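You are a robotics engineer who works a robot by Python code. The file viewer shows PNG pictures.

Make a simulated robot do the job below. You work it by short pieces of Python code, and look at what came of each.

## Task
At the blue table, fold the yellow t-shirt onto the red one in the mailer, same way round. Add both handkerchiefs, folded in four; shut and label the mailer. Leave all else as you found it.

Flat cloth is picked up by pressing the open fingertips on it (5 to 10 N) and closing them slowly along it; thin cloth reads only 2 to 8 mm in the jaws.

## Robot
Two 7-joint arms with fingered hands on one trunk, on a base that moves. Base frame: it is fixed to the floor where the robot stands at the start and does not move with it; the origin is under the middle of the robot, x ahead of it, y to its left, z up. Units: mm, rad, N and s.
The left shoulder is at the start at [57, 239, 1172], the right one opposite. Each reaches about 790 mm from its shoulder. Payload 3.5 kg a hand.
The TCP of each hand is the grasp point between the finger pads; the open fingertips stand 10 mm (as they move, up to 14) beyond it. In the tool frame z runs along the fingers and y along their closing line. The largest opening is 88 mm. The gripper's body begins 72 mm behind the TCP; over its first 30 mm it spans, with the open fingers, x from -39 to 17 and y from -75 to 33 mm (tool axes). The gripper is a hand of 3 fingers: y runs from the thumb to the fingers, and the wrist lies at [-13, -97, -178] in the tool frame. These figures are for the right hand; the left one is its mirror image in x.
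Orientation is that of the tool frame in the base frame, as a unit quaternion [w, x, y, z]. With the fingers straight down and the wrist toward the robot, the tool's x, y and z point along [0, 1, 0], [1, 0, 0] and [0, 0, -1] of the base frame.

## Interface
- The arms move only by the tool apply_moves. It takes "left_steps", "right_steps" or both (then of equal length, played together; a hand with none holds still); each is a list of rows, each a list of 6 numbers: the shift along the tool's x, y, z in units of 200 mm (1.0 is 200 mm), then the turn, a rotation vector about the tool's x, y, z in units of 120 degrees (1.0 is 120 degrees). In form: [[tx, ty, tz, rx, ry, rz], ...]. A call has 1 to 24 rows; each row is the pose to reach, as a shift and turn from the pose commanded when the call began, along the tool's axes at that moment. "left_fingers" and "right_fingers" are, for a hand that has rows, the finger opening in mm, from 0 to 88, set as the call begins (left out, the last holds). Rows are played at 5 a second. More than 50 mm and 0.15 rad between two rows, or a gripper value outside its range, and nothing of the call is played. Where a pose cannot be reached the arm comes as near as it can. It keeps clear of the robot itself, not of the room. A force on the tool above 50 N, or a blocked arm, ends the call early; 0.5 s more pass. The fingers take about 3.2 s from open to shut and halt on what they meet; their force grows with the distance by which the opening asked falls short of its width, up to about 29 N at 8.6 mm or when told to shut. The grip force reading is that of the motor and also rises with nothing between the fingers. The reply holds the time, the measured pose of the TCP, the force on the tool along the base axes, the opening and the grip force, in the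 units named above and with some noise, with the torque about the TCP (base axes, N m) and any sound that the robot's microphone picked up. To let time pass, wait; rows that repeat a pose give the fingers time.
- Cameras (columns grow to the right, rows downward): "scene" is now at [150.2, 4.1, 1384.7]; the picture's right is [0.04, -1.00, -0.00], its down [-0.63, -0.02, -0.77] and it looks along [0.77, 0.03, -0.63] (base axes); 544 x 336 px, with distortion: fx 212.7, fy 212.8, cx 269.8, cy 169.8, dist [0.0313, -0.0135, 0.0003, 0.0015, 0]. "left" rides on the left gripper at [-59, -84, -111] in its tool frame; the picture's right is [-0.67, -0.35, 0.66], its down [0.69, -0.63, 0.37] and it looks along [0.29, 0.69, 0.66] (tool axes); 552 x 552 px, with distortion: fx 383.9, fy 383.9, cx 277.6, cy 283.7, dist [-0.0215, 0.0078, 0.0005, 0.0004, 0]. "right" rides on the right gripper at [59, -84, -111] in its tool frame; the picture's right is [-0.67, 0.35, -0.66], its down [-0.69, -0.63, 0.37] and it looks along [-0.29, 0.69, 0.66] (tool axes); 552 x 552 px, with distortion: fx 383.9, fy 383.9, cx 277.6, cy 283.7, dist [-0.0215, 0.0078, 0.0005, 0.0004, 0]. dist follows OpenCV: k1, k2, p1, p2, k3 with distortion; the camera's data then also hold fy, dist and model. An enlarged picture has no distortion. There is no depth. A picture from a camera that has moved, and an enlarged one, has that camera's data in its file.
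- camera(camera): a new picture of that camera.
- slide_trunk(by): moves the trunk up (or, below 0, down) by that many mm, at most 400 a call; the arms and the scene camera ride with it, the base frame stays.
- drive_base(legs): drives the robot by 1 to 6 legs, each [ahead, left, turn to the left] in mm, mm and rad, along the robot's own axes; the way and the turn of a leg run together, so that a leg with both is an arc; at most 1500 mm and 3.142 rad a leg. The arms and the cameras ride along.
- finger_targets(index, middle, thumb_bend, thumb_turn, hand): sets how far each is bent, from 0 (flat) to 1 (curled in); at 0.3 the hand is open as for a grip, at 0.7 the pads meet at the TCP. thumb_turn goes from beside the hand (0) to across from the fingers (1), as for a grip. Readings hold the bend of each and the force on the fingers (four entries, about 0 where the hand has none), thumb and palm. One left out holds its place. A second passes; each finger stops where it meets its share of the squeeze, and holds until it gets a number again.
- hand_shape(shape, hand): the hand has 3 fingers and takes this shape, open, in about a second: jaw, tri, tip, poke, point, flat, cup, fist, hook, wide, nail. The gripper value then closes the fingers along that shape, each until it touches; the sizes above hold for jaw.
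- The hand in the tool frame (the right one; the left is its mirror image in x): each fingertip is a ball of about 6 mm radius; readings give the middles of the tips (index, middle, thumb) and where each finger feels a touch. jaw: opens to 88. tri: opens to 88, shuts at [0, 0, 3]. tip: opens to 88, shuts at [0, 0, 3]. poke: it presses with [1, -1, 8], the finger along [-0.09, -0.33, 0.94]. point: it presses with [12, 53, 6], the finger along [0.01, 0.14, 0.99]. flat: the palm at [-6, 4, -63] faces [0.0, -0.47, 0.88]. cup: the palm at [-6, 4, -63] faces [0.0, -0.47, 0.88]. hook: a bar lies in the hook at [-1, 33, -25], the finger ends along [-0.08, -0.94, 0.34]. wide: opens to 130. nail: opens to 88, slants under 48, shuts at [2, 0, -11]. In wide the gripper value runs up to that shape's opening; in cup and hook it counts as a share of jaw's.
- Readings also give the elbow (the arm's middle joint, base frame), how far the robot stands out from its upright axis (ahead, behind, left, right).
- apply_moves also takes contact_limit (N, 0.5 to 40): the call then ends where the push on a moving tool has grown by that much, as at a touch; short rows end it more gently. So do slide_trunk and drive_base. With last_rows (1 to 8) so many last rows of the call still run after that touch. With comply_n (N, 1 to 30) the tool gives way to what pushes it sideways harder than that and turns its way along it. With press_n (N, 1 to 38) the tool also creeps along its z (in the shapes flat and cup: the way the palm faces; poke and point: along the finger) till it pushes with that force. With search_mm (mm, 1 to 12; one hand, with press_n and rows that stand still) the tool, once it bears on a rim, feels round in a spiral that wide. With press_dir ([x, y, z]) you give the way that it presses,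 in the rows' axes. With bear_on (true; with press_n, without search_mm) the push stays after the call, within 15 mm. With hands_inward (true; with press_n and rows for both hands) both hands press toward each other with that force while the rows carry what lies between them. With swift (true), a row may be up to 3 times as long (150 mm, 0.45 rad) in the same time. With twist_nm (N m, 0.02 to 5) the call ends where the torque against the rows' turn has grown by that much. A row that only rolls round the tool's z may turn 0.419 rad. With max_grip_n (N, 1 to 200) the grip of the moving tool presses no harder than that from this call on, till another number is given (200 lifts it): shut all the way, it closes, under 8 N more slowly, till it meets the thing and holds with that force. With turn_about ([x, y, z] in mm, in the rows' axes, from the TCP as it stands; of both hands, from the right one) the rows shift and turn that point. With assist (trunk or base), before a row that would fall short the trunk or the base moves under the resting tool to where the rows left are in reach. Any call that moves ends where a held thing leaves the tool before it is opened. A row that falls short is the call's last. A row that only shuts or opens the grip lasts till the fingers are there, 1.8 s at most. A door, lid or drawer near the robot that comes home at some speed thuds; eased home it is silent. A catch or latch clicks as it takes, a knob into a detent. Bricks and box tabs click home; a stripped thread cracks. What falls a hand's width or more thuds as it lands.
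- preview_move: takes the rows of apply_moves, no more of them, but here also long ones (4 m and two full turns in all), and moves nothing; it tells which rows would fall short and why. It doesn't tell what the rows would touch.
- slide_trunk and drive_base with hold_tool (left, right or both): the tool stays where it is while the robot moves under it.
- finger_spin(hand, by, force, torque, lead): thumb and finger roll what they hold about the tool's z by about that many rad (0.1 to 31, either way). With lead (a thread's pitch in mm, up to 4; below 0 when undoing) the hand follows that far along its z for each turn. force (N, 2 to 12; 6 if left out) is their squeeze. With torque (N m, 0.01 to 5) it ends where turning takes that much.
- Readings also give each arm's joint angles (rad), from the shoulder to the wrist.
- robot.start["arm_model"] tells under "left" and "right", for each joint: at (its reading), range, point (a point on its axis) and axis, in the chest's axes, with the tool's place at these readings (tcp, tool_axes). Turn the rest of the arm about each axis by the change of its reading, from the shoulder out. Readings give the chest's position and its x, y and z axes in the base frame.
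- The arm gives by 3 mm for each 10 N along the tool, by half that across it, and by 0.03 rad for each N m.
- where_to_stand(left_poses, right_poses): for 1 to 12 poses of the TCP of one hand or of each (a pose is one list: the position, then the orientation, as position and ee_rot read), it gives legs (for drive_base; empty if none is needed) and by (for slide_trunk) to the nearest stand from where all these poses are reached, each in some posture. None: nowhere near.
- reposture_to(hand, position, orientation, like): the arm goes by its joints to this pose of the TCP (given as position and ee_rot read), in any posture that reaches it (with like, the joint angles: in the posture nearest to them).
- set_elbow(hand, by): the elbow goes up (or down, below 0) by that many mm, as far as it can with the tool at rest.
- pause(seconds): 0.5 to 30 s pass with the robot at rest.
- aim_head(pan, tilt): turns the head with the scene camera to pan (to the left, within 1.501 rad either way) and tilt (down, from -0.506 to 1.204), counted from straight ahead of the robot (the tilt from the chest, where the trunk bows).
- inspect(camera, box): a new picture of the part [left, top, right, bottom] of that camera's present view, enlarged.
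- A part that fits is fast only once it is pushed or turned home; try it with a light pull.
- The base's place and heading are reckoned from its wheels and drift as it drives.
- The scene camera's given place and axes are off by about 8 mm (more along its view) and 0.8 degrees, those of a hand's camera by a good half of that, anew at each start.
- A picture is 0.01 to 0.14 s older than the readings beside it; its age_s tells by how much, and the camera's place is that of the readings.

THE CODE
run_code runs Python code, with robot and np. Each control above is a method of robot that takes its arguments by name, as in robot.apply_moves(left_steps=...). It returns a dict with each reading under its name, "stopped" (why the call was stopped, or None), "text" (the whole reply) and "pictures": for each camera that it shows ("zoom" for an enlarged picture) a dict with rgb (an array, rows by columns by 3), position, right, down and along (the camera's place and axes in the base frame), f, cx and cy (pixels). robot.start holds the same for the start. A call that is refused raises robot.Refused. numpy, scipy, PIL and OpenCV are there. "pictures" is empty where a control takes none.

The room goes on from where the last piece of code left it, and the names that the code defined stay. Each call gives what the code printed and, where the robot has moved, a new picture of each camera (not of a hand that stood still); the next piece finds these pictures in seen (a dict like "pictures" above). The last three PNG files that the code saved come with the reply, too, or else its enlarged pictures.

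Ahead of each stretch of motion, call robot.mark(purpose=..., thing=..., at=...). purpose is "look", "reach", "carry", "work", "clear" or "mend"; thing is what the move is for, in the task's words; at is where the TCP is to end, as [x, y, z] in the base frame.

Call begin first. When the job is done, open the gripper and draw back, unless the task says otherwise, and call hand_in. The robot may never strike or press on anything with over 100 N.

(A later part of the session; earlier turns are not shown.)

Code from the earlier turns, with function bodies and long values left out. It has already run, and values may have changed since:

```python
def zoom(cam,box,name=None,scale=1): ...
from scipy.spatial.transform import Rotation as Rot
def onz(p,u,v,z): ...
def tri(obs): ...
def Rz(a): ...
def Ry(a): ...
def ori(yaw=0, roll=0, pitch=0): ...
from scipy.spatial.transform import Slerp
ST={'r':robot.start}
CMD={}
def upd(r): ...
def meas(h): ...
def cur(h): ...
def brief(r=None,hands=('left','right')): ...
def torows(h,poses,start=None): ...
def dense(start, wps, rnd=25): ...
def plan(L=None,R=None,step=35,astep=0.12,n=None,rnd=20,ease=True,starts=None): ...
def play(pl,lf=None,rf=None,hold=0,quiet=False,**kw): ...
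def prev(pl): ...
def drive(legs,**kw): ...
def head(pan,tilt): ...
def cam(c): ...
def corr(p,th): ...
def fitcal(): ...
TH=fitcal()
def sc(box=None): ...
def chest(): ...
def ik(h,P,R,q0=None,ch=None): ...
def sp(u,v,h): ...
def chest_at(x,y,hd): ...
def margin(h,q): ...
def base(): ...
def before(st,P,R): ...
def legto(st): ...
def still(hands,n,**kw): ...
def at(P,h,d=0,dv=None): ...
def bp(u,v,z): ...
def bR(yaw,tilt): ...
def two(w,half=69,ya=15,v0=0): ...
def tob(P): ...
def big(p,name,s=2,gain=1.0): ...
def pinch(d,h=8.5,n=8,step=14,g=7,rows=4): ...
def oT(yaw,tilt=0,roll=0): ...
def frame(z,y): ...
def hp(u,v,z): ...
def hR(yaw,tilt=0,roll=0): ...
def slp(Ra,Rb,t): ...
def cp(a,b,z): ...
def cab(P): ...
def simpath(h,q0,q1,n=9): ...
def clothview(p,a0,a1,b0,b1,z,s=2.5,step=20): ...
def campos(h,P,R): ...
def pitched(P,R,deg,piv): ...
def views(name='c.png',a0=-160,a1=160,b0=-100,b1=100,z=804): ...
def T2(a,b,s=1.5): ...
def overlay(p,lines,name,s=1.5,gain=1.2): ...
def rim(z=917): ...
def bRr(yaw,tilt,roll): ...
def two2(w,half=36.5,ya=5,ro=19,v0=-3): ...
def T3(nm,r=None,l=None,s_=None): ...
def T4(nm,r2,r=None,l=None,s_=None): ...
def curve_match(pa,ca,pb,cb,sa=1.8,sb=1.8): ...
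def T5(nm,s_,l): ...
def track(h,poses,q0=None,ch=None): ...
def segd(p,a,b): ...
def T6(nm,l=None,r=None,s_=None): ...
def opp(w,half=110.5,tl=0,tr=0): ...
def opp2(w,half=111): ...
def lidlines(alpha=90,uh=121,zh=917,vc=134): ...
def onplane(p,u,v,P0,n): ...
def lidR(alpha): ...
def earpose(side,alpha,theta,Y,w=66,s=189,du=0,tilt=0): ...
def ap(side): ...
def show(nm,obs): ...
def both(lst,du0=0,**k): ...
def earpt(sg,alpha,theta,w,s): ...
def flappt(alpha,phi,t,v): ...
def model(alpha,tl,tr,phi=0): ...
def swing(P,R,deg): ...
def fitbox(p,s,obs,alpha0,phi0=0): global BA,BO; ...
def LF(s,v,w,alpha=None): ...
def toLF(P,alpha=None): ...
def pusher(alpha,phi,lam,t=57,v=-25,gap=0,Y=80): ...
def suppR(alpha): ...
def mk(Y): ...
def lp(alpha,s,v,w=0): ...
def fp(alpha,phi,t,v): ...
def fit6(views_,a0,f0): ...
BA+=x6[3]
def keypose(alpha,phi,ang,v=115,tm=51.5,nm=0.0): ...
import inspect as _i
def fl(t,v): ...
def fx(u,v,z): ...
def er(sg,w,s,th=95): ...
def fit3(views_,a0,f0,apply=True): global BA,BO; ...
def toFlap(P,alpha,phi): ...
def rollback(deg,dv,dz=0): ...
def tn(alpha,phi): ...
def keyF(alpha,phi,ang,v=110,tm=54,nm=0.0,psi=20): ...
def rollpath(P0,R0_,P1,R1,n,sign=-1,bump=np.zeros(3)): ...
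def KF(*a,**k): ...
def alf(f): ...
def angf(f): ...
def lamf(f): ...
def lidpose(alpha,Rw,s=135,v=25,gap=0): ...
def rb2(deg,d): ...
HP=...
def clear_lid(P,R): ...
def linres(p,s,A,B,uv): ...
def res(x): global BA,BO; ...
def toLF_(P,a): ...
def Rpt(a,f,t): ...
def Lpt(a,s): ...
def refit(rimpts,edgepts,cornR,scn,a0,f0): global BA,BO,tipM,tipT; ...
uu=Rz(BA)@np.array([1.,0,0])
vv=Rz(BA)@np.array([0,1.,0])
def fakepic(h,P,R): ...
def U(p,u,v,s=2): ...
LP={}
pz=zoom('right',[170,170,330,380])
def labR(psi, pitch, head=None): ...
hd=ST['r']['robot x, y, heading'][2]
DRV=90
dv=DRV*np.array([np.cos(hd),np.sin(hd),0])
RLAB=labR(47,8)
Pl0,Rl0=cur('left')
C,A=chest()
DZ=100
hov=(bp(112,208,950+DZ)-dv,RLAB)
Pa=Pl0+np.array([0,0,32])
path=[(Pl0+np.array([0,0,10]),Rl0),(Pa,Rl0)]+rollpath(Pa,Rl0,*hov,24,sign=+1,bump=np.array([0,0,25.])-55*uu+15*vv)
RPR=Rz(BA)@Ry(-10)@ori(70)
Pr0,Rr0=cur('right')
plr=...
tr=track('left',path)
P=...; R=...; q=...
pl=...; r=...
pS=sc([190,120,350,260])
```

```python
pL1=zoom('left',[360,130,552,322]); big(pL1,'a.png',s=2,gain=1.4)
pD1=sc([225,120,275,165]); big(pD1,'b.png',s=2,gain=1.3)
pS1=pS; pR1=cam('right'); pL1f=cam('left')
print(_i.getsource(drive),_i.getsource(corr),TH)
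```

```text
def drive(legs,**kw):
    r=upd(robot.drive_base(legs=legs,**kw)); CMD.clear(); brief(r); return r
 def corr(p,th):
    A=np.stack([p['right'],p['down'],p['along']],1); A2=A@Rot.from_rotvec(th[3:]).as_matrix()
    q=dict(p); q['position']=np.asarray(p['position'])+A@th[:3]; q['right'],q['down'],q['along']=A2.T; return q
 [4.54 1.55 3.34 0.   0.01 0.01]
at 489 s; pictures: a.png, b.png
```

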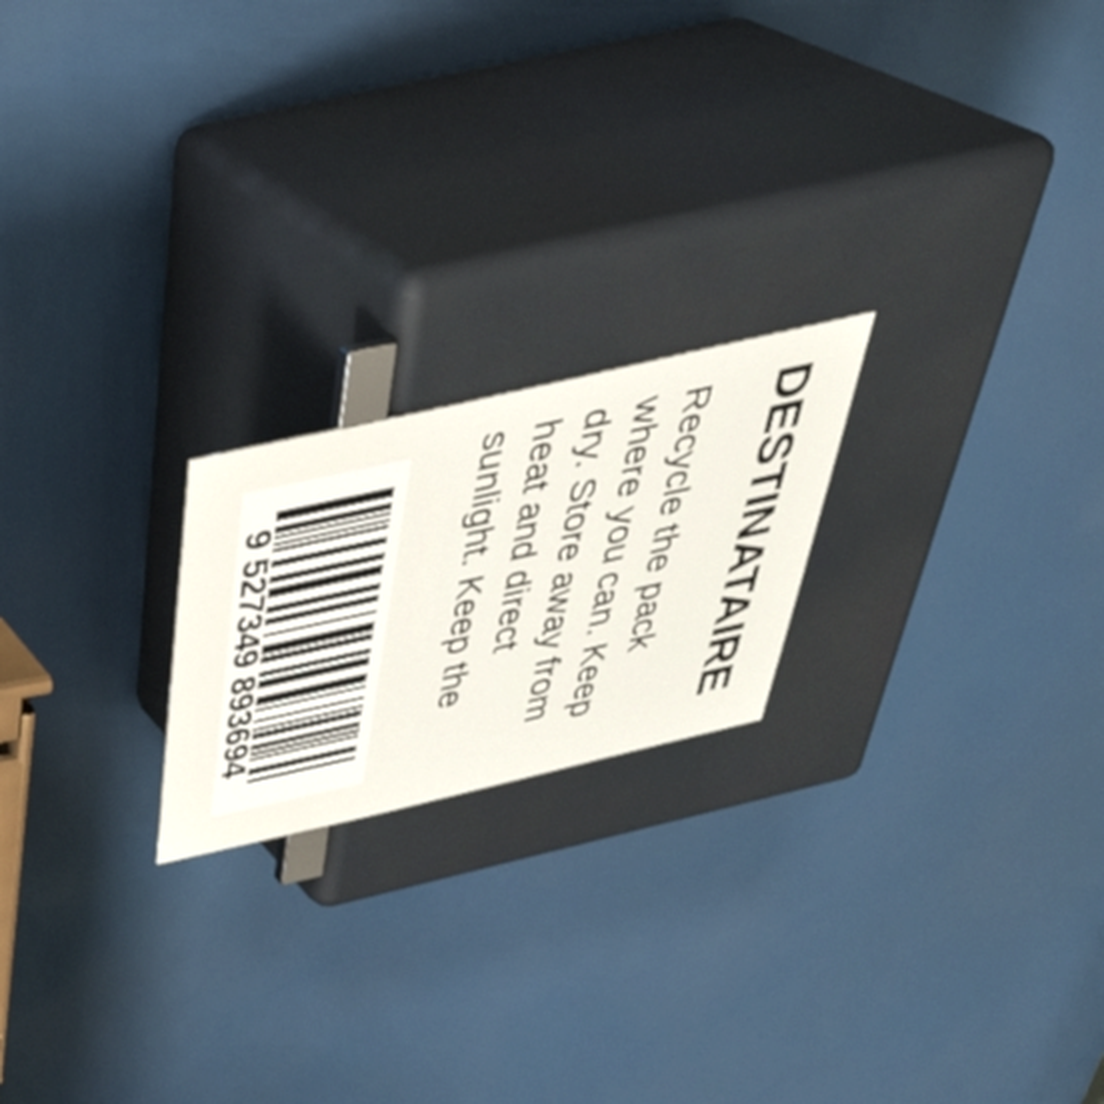

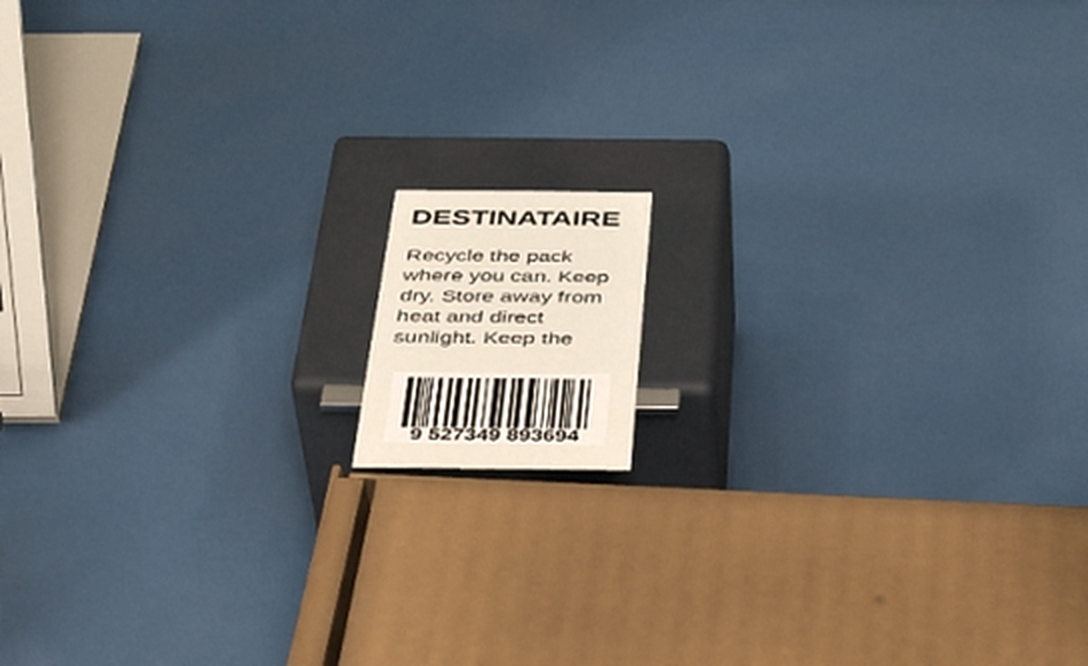

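```python
pts={'TL':[U(pL1,877,311),U(pD1,397,190)],'TR':[U(pL1,762,719),U(pD1,653,192)],'BR':[U(pL1,157,864),U(pD1,631,471)],'BL':[U(pL1,189,459),U(pD1,352,467)],
 'barL':[U(pL1,347,350),U(pD1,320,404)],'barR':[U(pL1,283,884),U(pD1,679,405)],'barLb':[U(pL1,396,344),U(pD1,323,386)],'boxBL':[U(pL1,53,686),U(pD1,333,464)]}
for k,o in pts.items():
    X,rs=tri(o); LP[k]=X; print(k,np.round(X,1),rs,np.round(tob(X),1),np.round(onz(*o[0],878),1))
print(np.linalg.norm(LP['TL']-LP['TR']),np.linalg.norm(LP['BL']-LP['BR']),np.linalg.norm(LP['TR']-LP['BR']),np.linalg.norm(LP['TL']-LP['BL']))
robot.mark(purpose='reach',thing='label',at=[float(v) for v in bp(181,135,878)])
r=drive([[DRV,0,0]])
r=upd(robot.slide_trunk(by=-DZ)); CMD.clear(); brief(r)
pL2=cam('left'); big(pL2,'a.png',s=2,gain=1.4)
pS2=sc([190,120,350,270]); big(pS2,'b.png',s=2,gain=1.3)
pR2=cam('right'); big(pR2,'c.png',s=2,gain=1.2)
```

```text
TL [1027.8   65.   866.3] [3.7, 3.7] [291.6 160.  866.3] [1021.9   70.8  878. ]
TR [1013.5  -11.8  869.8] [4.0, 4.0] [292.9  81.9 869.8] [1011.4   -7.3  878. ]
BR [895.    4.9 868.9] [2.7, 2.7] [173.5  74.5 868.9] [893.5  10.9 878. ]
BL [907.9  82.1 866.1] [1.8, 1.8] [170.7 152.8 866.1] [903.8  88.5 878. ]
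barL [935.8  90.5 864.8] [1.8, 1.8] [196.4 166.6 864.8] [930.   97.5 878. ]
barR [919.  -10.7 869.3] [2.6, 2.6] [200.1  64.1 869.3] [916.9  -4.5 878. ]
barLb [943.3  89.3 865.3] [2.4, 2.4] [204.  166.9 865.3] [938.   95.6 878. ]
boxBL [864.1  83.3 910.5] [1.6, 1.6] [127.6 145.2 910.5] [878.3  56.  878. ]
78.23497749774128 78.34507008937038 119.69122947436271 121.19877578068736
t 490.9 stopped: None base [264.8, 34.4, -0.092]
  left [863.1, 148.2, 1048.3] F [-5.1, -0.7, -1.1] gap 27.9 grip 0.0 elbow [557.0, 459.0, 1270.0] ff [0.0, 0.1, 0.0, 0.0, 0.0, 0.0]
  right [735.1, -125.1, 1082.5] F [1.8, 0.6, 1.5] gap 0.0 grip 2.7 elbow [483.0, -429.0, 1309.0] ff [0.0, 0.0, 0.1, 0.1, 0.0, 0.0]
t 492.7 stopped: None base [264.4, 34.5, -0.092]
  left [859.2, 148.8, 951.7] F [-4.2, 0.6, 0.6] gap 27.9 grip 0.0 elbow [560.0, 474.0, 1143.0] ff [0.0, 0.1, 0.1, 0.1, 0.0, 0.1]
  right [731.4, -125.1, 985.7] F [0.5, -0.3, 2.1] gap 0.0 grip 3.2 elbow [491.0, -440.0, 1182.0] ff [0.1, 0.1, 0.0, 0.0, 0.1, 0.1]
at 493 s; pictures: scene, right, left, a.png, b.png, c.png
```

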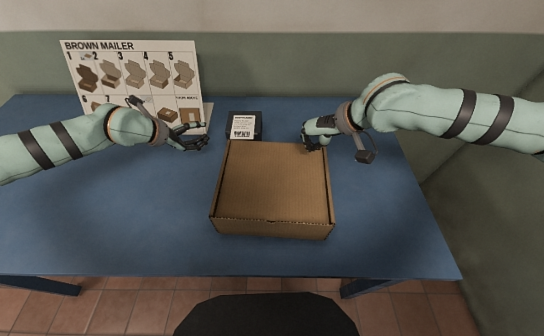

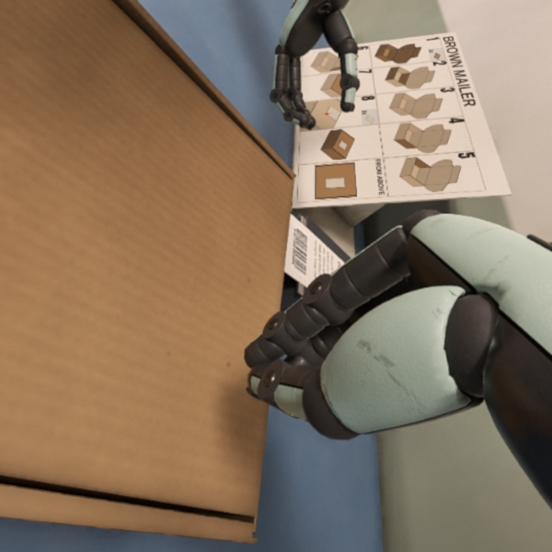

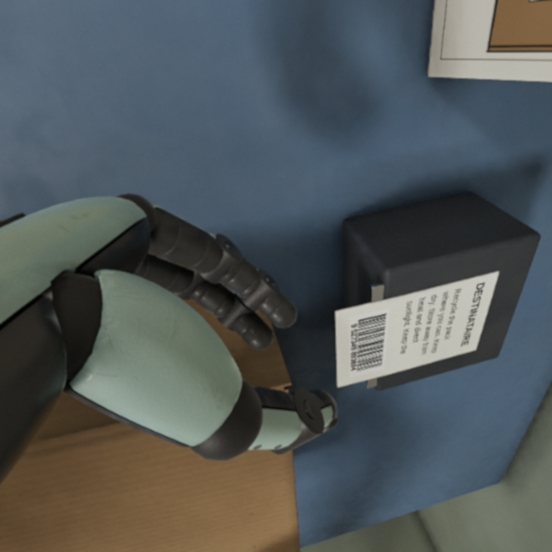

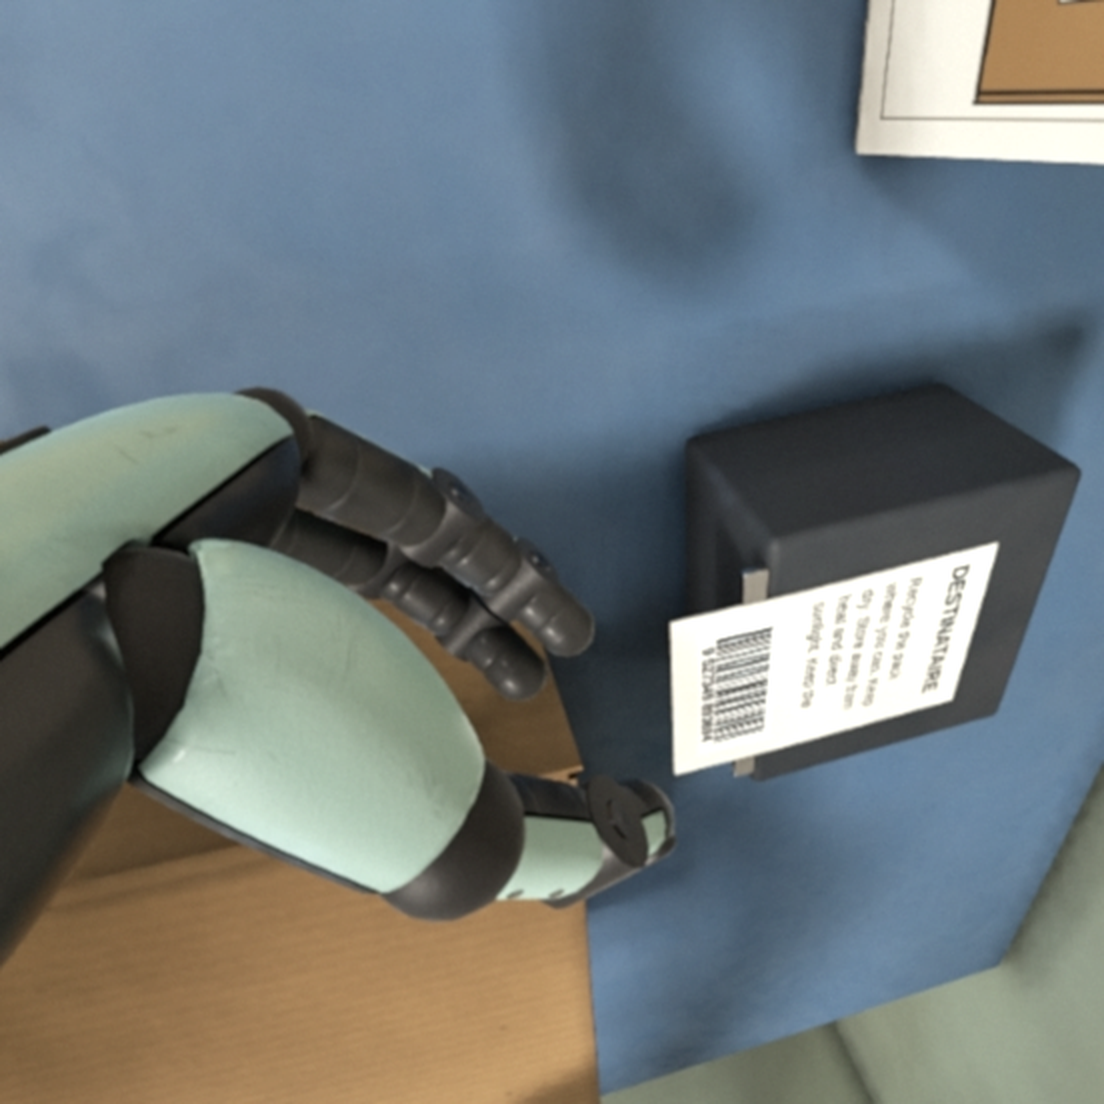

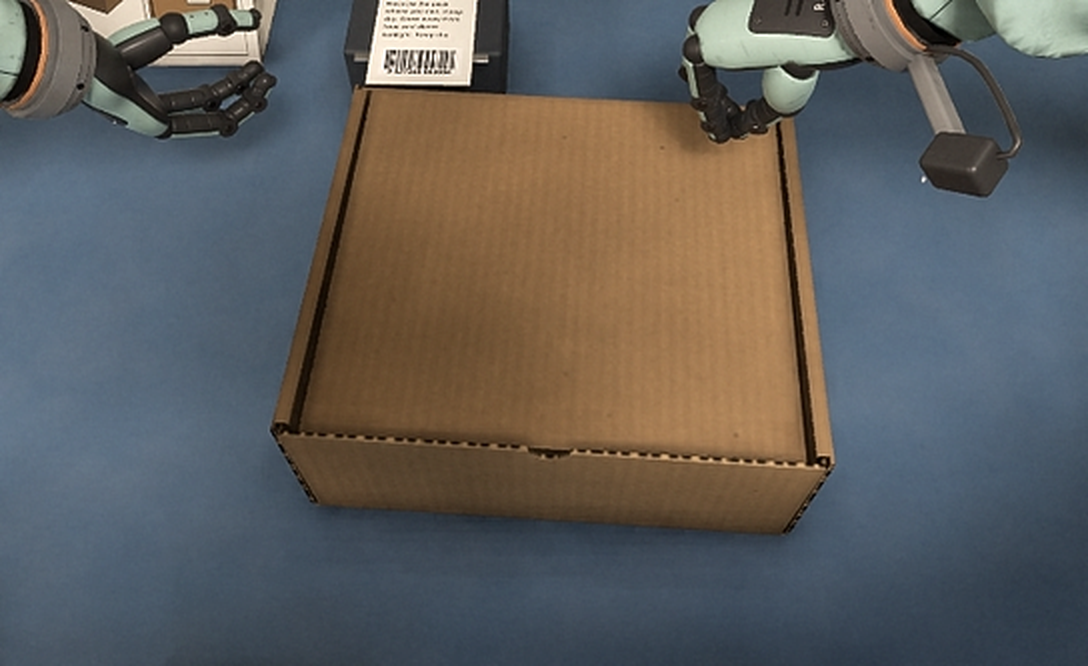

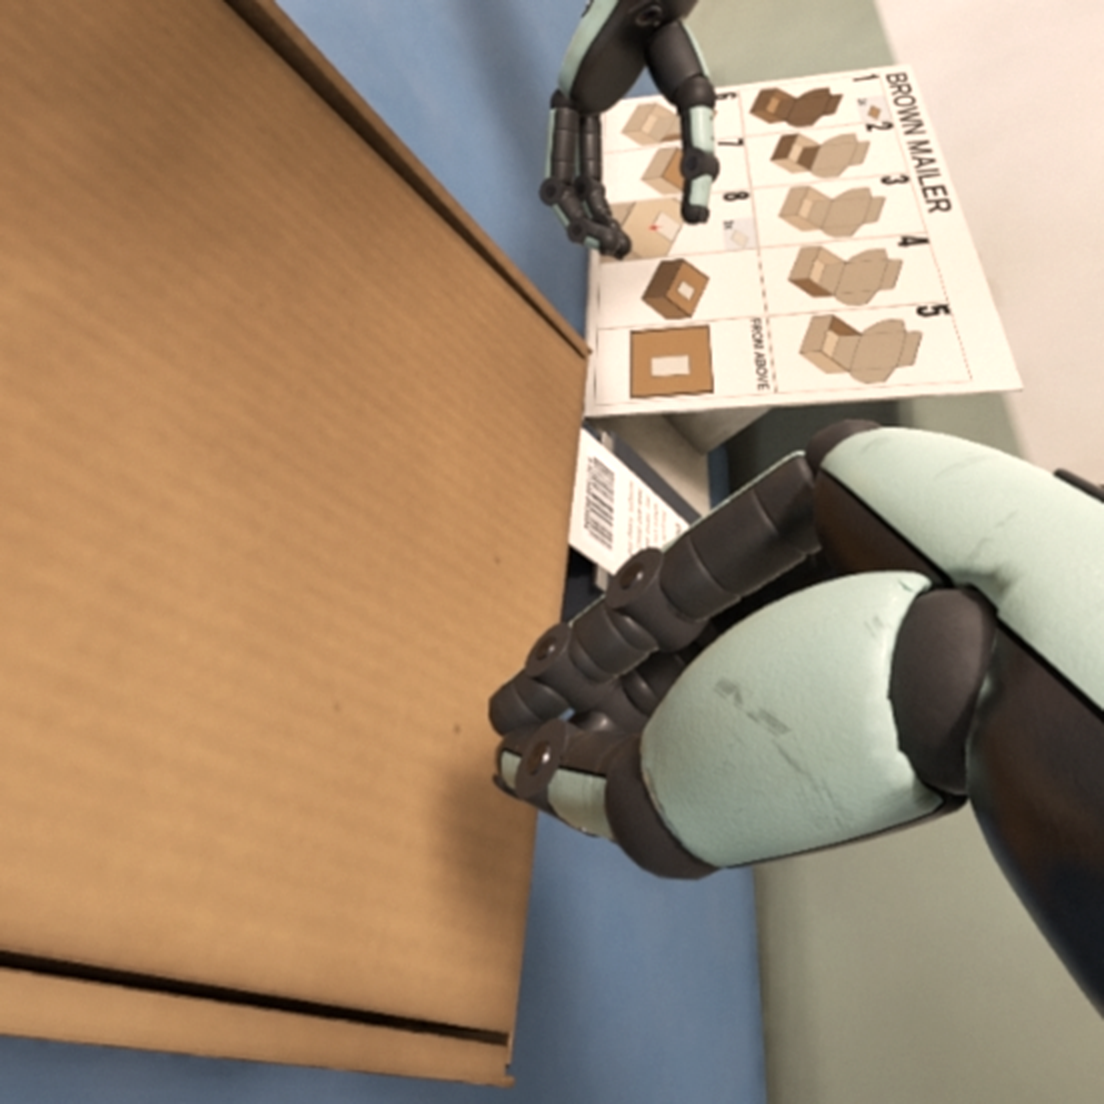

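```python
pL3=zoom('left',[320,230,520,430]); big(pL3,'a.png',s=2,gain=1.4)
pD3=sc([218,105,272,148]); big(pD3,'b.png',s=2,gain=1.3)
pR3=zoom('right',[260,160,370,310]); big(pR3,'c.png',s=2,gain=1.2)
```

```text
at 493 s; pictures: a.png, b.png, c.png
```

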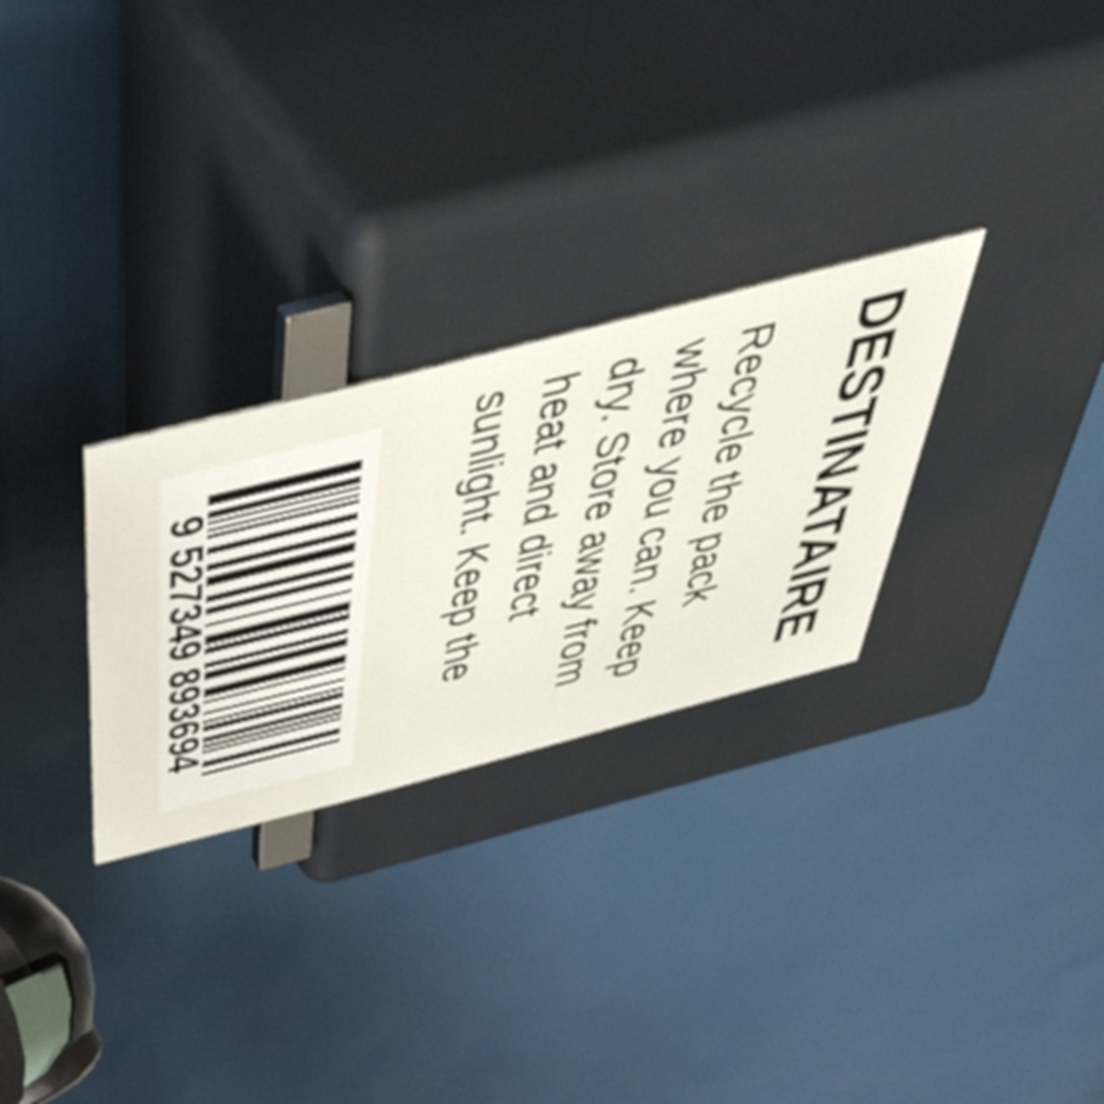

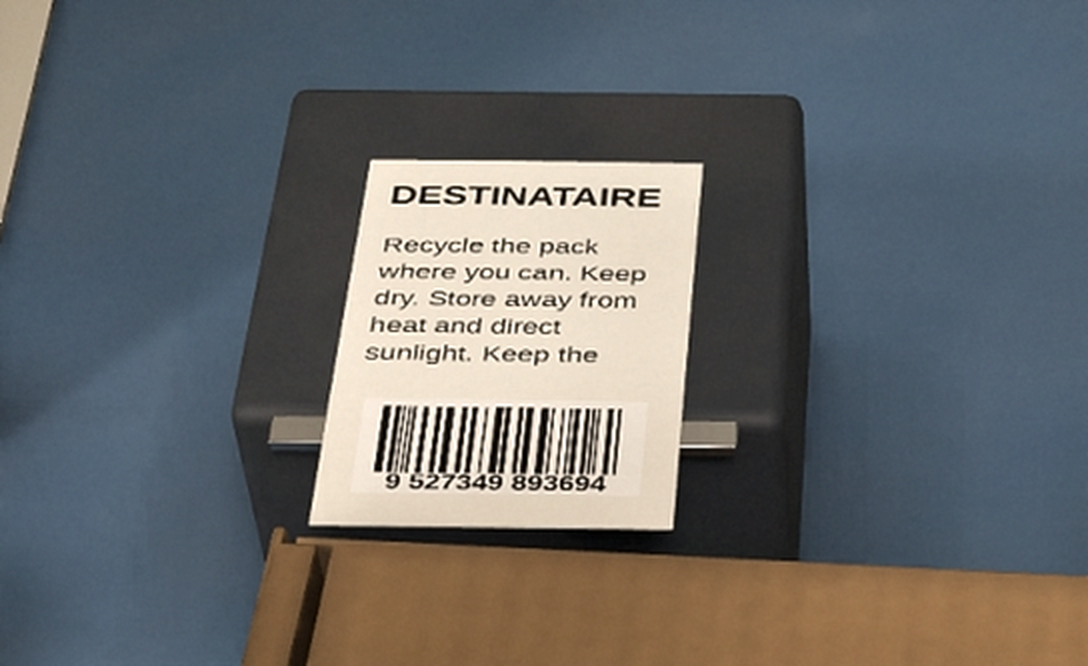

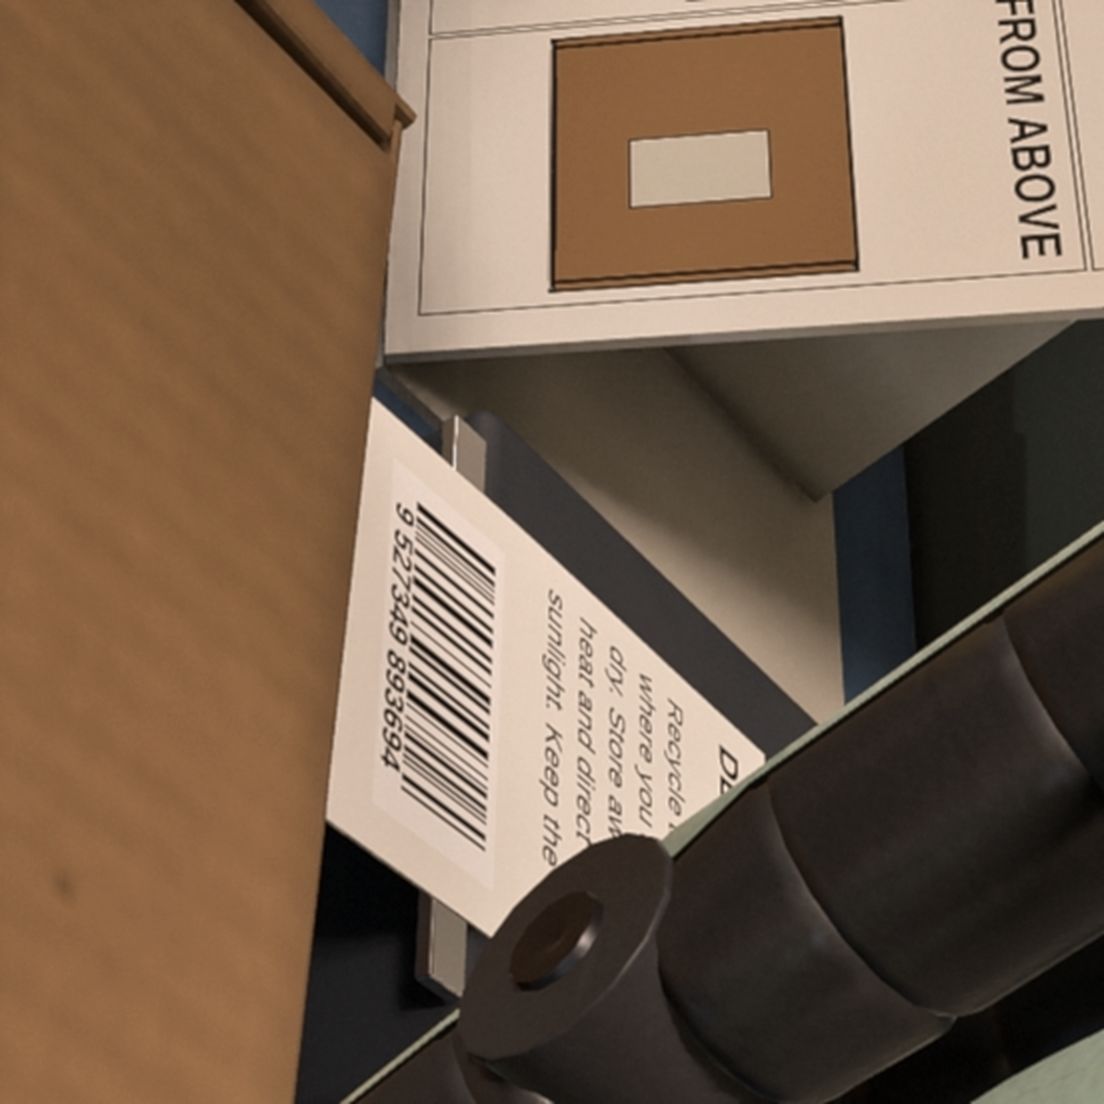

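```python
pts={'TL':[U(pL3,987,228),U(pD3,371,159),U(pR3,766,756)],'TR':[U(pL3,857,661),U(pD3,704,164)],'BR':[U(pL3,95,865),U(pD3,673,530)],'BL':[U(pL3,84,445),U(pD3,309,525)],
 'barL':[U(pL3,288,316),U(pD3,268,442),U(pR3,457,416)],'barR':[U(pL3,260,869),U(pD3,736,447),U(pR3,430,975)],
 'bc1':[U(pL3,209,499),U(pD3,376,470),U(pR3,418,506)],'bc2':[U(pL3,361,465),U(pD3,387,406),U(pR3,495,572)],
 'boxBL':[U(pL2,581,766),U(pD3,274,527),U(pR3,414,116)]}
for k,o in pts.items():
    X,rs=tri(o); LP[k]=X; print(k,np.round(X,1),rs,np.round(tob(X),1), 'L+R',np.round(tri([o[0],o[2]])[0],1) if len(o)>2 else '', tri([o[0],o[2]])[1] if len(o)>2 else '')
print(np.linalg.norm(LP['TL']-LP['TR']),np.linalg.norm(LP['BL']-LP['BR']),np.linalg.norm(LP['TR']-LP['BR']),np.linalg.norm(LP['TL']-LP['BL']))
for z in (866,870,874,878):
    c=[onz(*pts[k][0],z) for k in ('TL','TR','BR','BL')]
    print(z,np.round(c[3],1),[round(float(np.linalg.norm(c[i]-c[(i+1)%4])),1) for i in range(4)], round(np.degrees(np.arctan2(*(c[0]-c[3])[1::-1])),1))
for k,uv in (('FL',(273,426)),('FR',(835,462)),('BL',(354,86))):
    print(k,np.round(tob(onz(*U(pS2,*uv),917)),1))
print('BRr',np.round(tob(onz(*U(pR2,516,1083),917)),1),'BLr',np.round(tob(onz(*U(pR3,414,116),917)),1),'BLl',np.round(tob(onz(*U(pL2,581,766),917)),1))
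```

```text
TL [1016.1   67.1  875.5] [2.9, 3.6, 1.3] [279.7 159.7 875.5] L+R [1017.2   68.2  876.9] [1.2, 1.2]
TR [1005.1  -11.3  875.2] [3.3, 3.3] [284.6  80.7 875.2] L+R  
BR [887.5   5.6 874.5] [1.8, 1.8] [166.   73.7 874.5] L+R  
BL [899.7  82.2 872. ] [1.0, 1.0] [162.7 151.3 872. ] L+R  
barL [925.8  91.8 874.2] [1.3, 2.7, 1.8] [186.3 165.9 874.2] L+R [926.7  93.  875.4] [0.0, 0.0]
barR [910.5  -8.8 875.6] [2.0, 2.5, 1.1] [191.4  64.3 875.6] L+R [911.5  -8.  876.6] [0.8, 0.8]
bc1 [912.6  68.5 875.4] [1.1, 2.2, 1.4] [178.1 140.4 875.4] L+R [913.4  69.3 876.5] [0.1, 0.1]
bc2 [932.   65.6 875.9] [1.6, 2.6, 1.4] [197.6 141.4 875.9] L+R [932.8  66.5 877. ] [0.4, 0.4]
boxBL [856.6  83.9 916.4] [0.3, 1.5, 1.7] [120.1 144.3 916.4] L+R [857.3  84.4 917.1] [0.9, 0.9]
79.09726162246633 77.62482513539497 118.75041891991543 117.39098960247892
866 [901.9  75.1 866. ] [85.7, 128.5, 85.1, 128.3] -9.1
870 [901.   79.1 870. ] [83.8, 125.7, 83.3, 125.6] -9.1
874 [900.1  83.1 874. ] [82.0, 123.0, 81.4, 122.8] -9.1
878 [899.1  87.2 878. ] [80.1, 120.2, 79.6, 120.0] -9.1
FL [-127.7  140.6  917. ]
FR [-125.9 -149.3  917. ]
BL [116.5 144.5 917. ]
BRr [ 124.4 -145.8  917. ] BLr [121.9 145.7 917. ] BLl [119.8 145.6 917. ]
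at 493 s; pictures: none, as the robot has not moved
```

```python
HL=-9.1; ZL=877.3
ea=Rz(HL)@np.array([1.,0,0]); eb=Rz(HL)@np.array([0,-1.,0])
C0=onz(*pts['BL'][0],ZL); print(C0)
RLAB=labR(48,3)
PG=C0+ea*9.5+eb*20
zt=RLAB[:,2]; zh=np.array([zt[0],zt[1],0]); zh/=np.linalg.norm(zh)
Pl0,Rl0=cur('left')
pl=plan(L=[(PG-zh*58+np.array([0,0,14]),RLAB),(PG-zh*38,RLAB),(PG-zh*16,RLAB)],step=22,rnd=12)
cB=bp(122.5,145,900)
for P,R in pl['left']: print(np.round(tob(P)),np.round(R.T@(cB-P)))
pv=prev(pl)
if 'every row' in pv['text']:
    robot.mark(purpose='reach',thing='label',at=[float(v) for v in PG])
    r=play(pl,contact_limit=None) if False else play(pl)
    pL4=cam('left')
    P,R=meas('left'); tips=np.array(r['left_fingertips'])
    lab=[C0,C0+ea*120,C0+ea*120+eb*80,C0+eb*80,C0]
    overlay(pL4,[lab,[C0+ea*24-eb*10,C0+ea*24+eb*90]],'a.png',s=2,gain=1.4)
    pD4=sc([200,100,272,156]); overlay(pD4,[lab],'b.png',s=2,gain=1.3)
```

```text
[899.3   86.47 877.3 ]
[113. 204. 942.] [33. 36. 54.]
[120. 195. 925.] [32. 21. 41.]
[127. 187. 908.] [31.  6. 29.]
[134. 178. 892.] [31. -9. 16.]
[145. 166. 880.] [ 30. -20.  -0.]
[156. 154. 877.] [ 30. -22. -17.]
[161. 148. 877.] [ 30. -21. -25.]
preview: every row is in reach
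left fingertips at the last pose, as now bent (base frame): [[904.0, 79.0, 856.0], [891.0, 71.0, 855.0], [901.0, 75.0, 898.0]]
t 494.5 stopped: None base [264.3, 34.5, -0.092]
  left [897.7, 78.2, 875.5] F [-5.8, 0.2, 0.1] gap 27.9 grip 0.1 elbow [588.0, 398.0, 1072.0] ff [0.1, 0.1, 0.0, 0.1, 0.0, 0.1]
  > left joints allow a turn about the tool's z of: [0.175, -1.047]
at 495 s; pictures: scene, left, a.png, b.png
```

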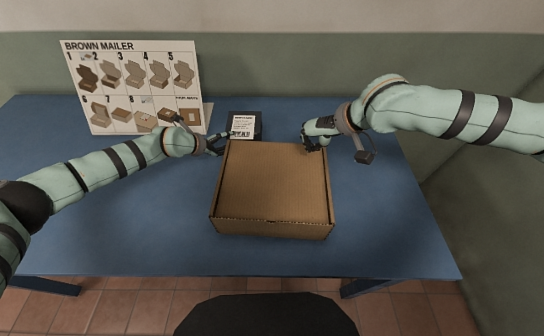

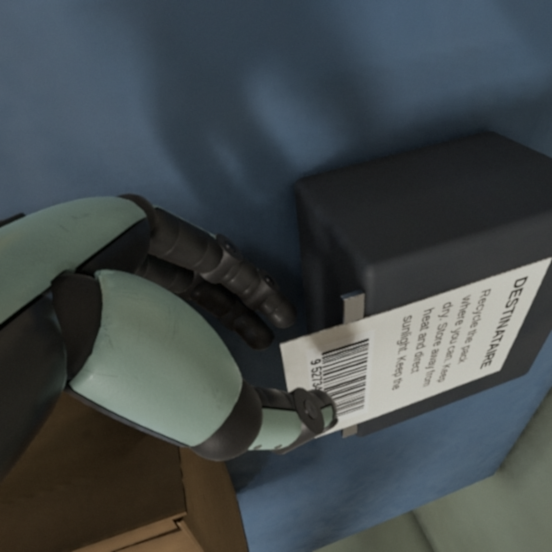

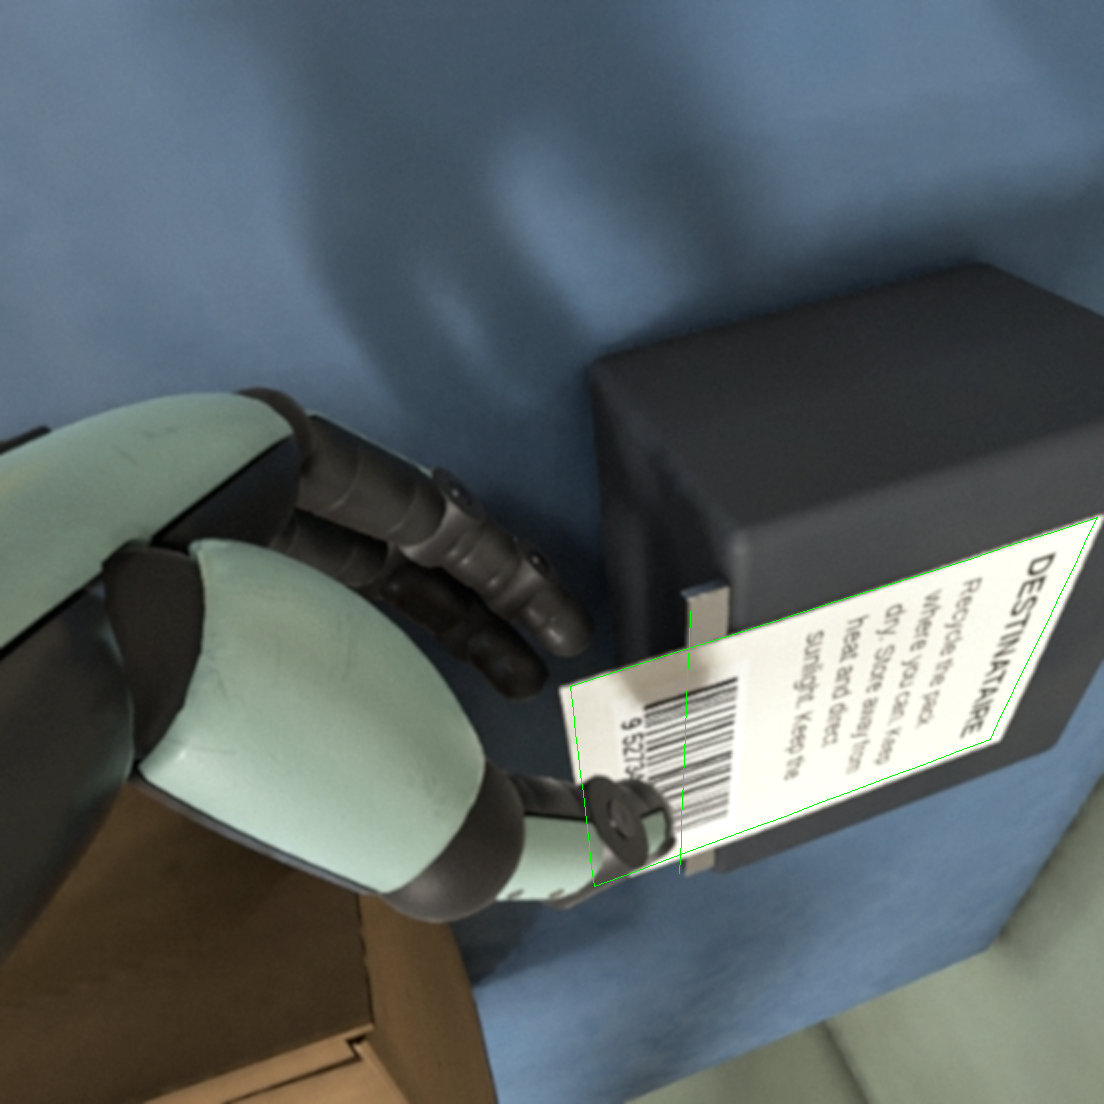

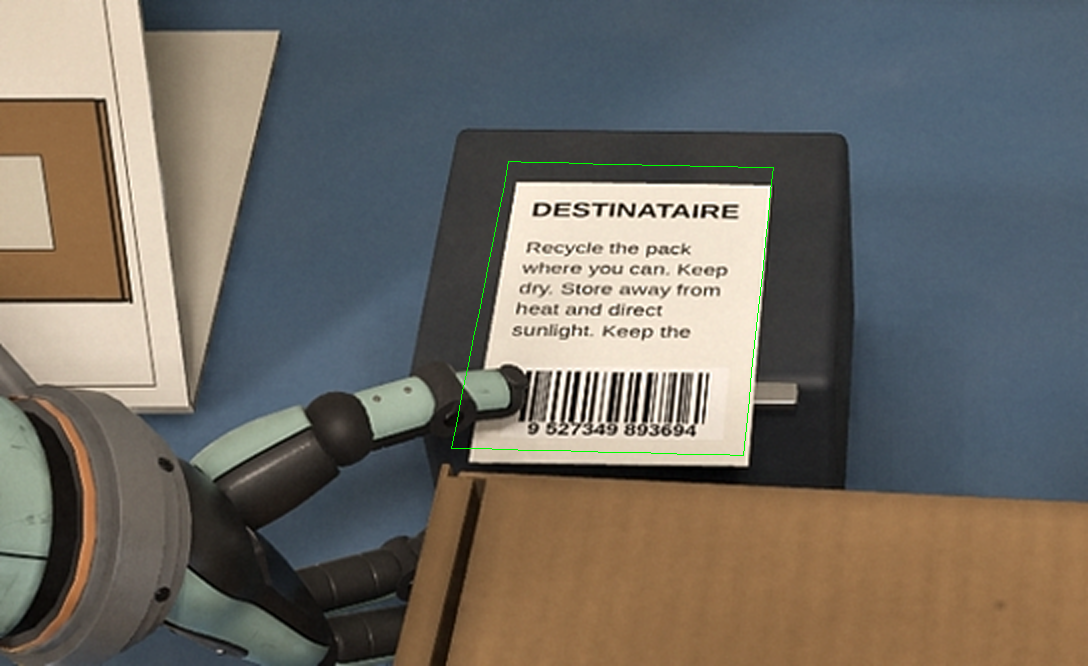

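```python
X,rs=tri([U(pL4,560,687),U(pL3,84,445)]); print(np.round(X,1),rs,np.round(onz(*U(pL4,560,687),ZL),1))
Xb,rs=tri([U(pL4,693,596),U(pL3,288,316)]); print(np.round(Xb,1),rs,'a of bar',round((Xb-X)@ea,1))
C1=onz(*U(pL4,560,687),ZL)
Pc,Rc=cur('left'); Pm,Rm=meas('left'); err=Pm-Pc; print('tracking',np.round(err,1),np.round(np.degrees(Rot.from_matrix(Rm@Rc.T).as_rotvec()),2))
PG=C1+ea*9.5+eb*20
tgt=PG-err*0.8
pl={'left':[(Pc+(tgt-Pc)*s,RLAB) for s in (0.4,0.8,1)]}
robot.mark(purpose='reach',thing='label',at=[float(v) for v in PG])
r=play(pl,lf=20,max_grip_n=10)
P,R=meas('left'); print([np.round([(P+R@np.array(p)-C1)@e for e in (ea,eb,np.array([0,0,1]))],1) for p in r['left_fingertips']])
if not r['stopped']:
    r=still(('left',),2,left_fingers=0,max_grip_n=10)
    P,R=meas('left'); print([np.round([(P+R@np.array(p)-C1)@e for e in (ea,eb,np.array([0,0,1]))],1) for p in r['left_fingertips']], r['left_fingertips'])
pL5=cam('left'); big(pL5,'a.png',s=2,gain=1.4)
pD5=sc([200,100,272,156]); big(pD5,'b.png',s=2,gain=1.3)
pR5=zoom('right',[240,160,370,310]); big(pR5,'c.png',s=2,gain=1.2)
```

```text
[897.9  91.  880.9] [0.8, 0.8] [897.5  87.5 877.3]
[927.6  90.  872.1] [0.3, 0.3] a of bar 29.6
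tracking [ 0.3 -0.8 -1.8] [-0.18  0.14  0.18]
t 495.6 stopped: None base [264.3, 34.5, -0.092]
  left [904.7, 66.4, 877.4] F [-4.8, 0.2, -0.4] gap 22.4 grip 0.1 elbow [594.0, 386.0, 1072.0] ff [0.0, 0.0, 0.1, 0.0, 0.0, 0.0]
  > left joints allow a turn about the tool's z of: [0.175, -0.873]
[array([ 15.4,  18.2, -15.5]), array([  5.1,  27. , -16.3]), array([11.1, 20.4, 14.8])]
t 497.1 stopped: None base [264.3, 34.5, -0.092]
  left [905.0, 65.8, 877.0] F [-4.8, -0.2, -0.3] gap 0.0 grip 9.5 elbow [594.0, 386.0, 1072.0] ff [5.8, 2.3, 0.0, 0.0, 8.2, 0.0]
  > left joints allow a turn about the tool's z of: [0.175, -0.873]
   left_touch [[-4.0, -1.4, 3.9], [9.1, -0.4, 1.6], [-0.3, -1.1, 2.0]]
[array([16.8, 19.2, -3.2]), array([ 5.6, 28.3, -4.3]), array([12.5, 21.9,  4.3])] [[-5.2, 2.7, 3.2], [9.2, 3.9, 3.1], [-0.1, -4.7, 2.1]]
at 497 s; pictures: scene, left, a.png, b.png, c.png
```

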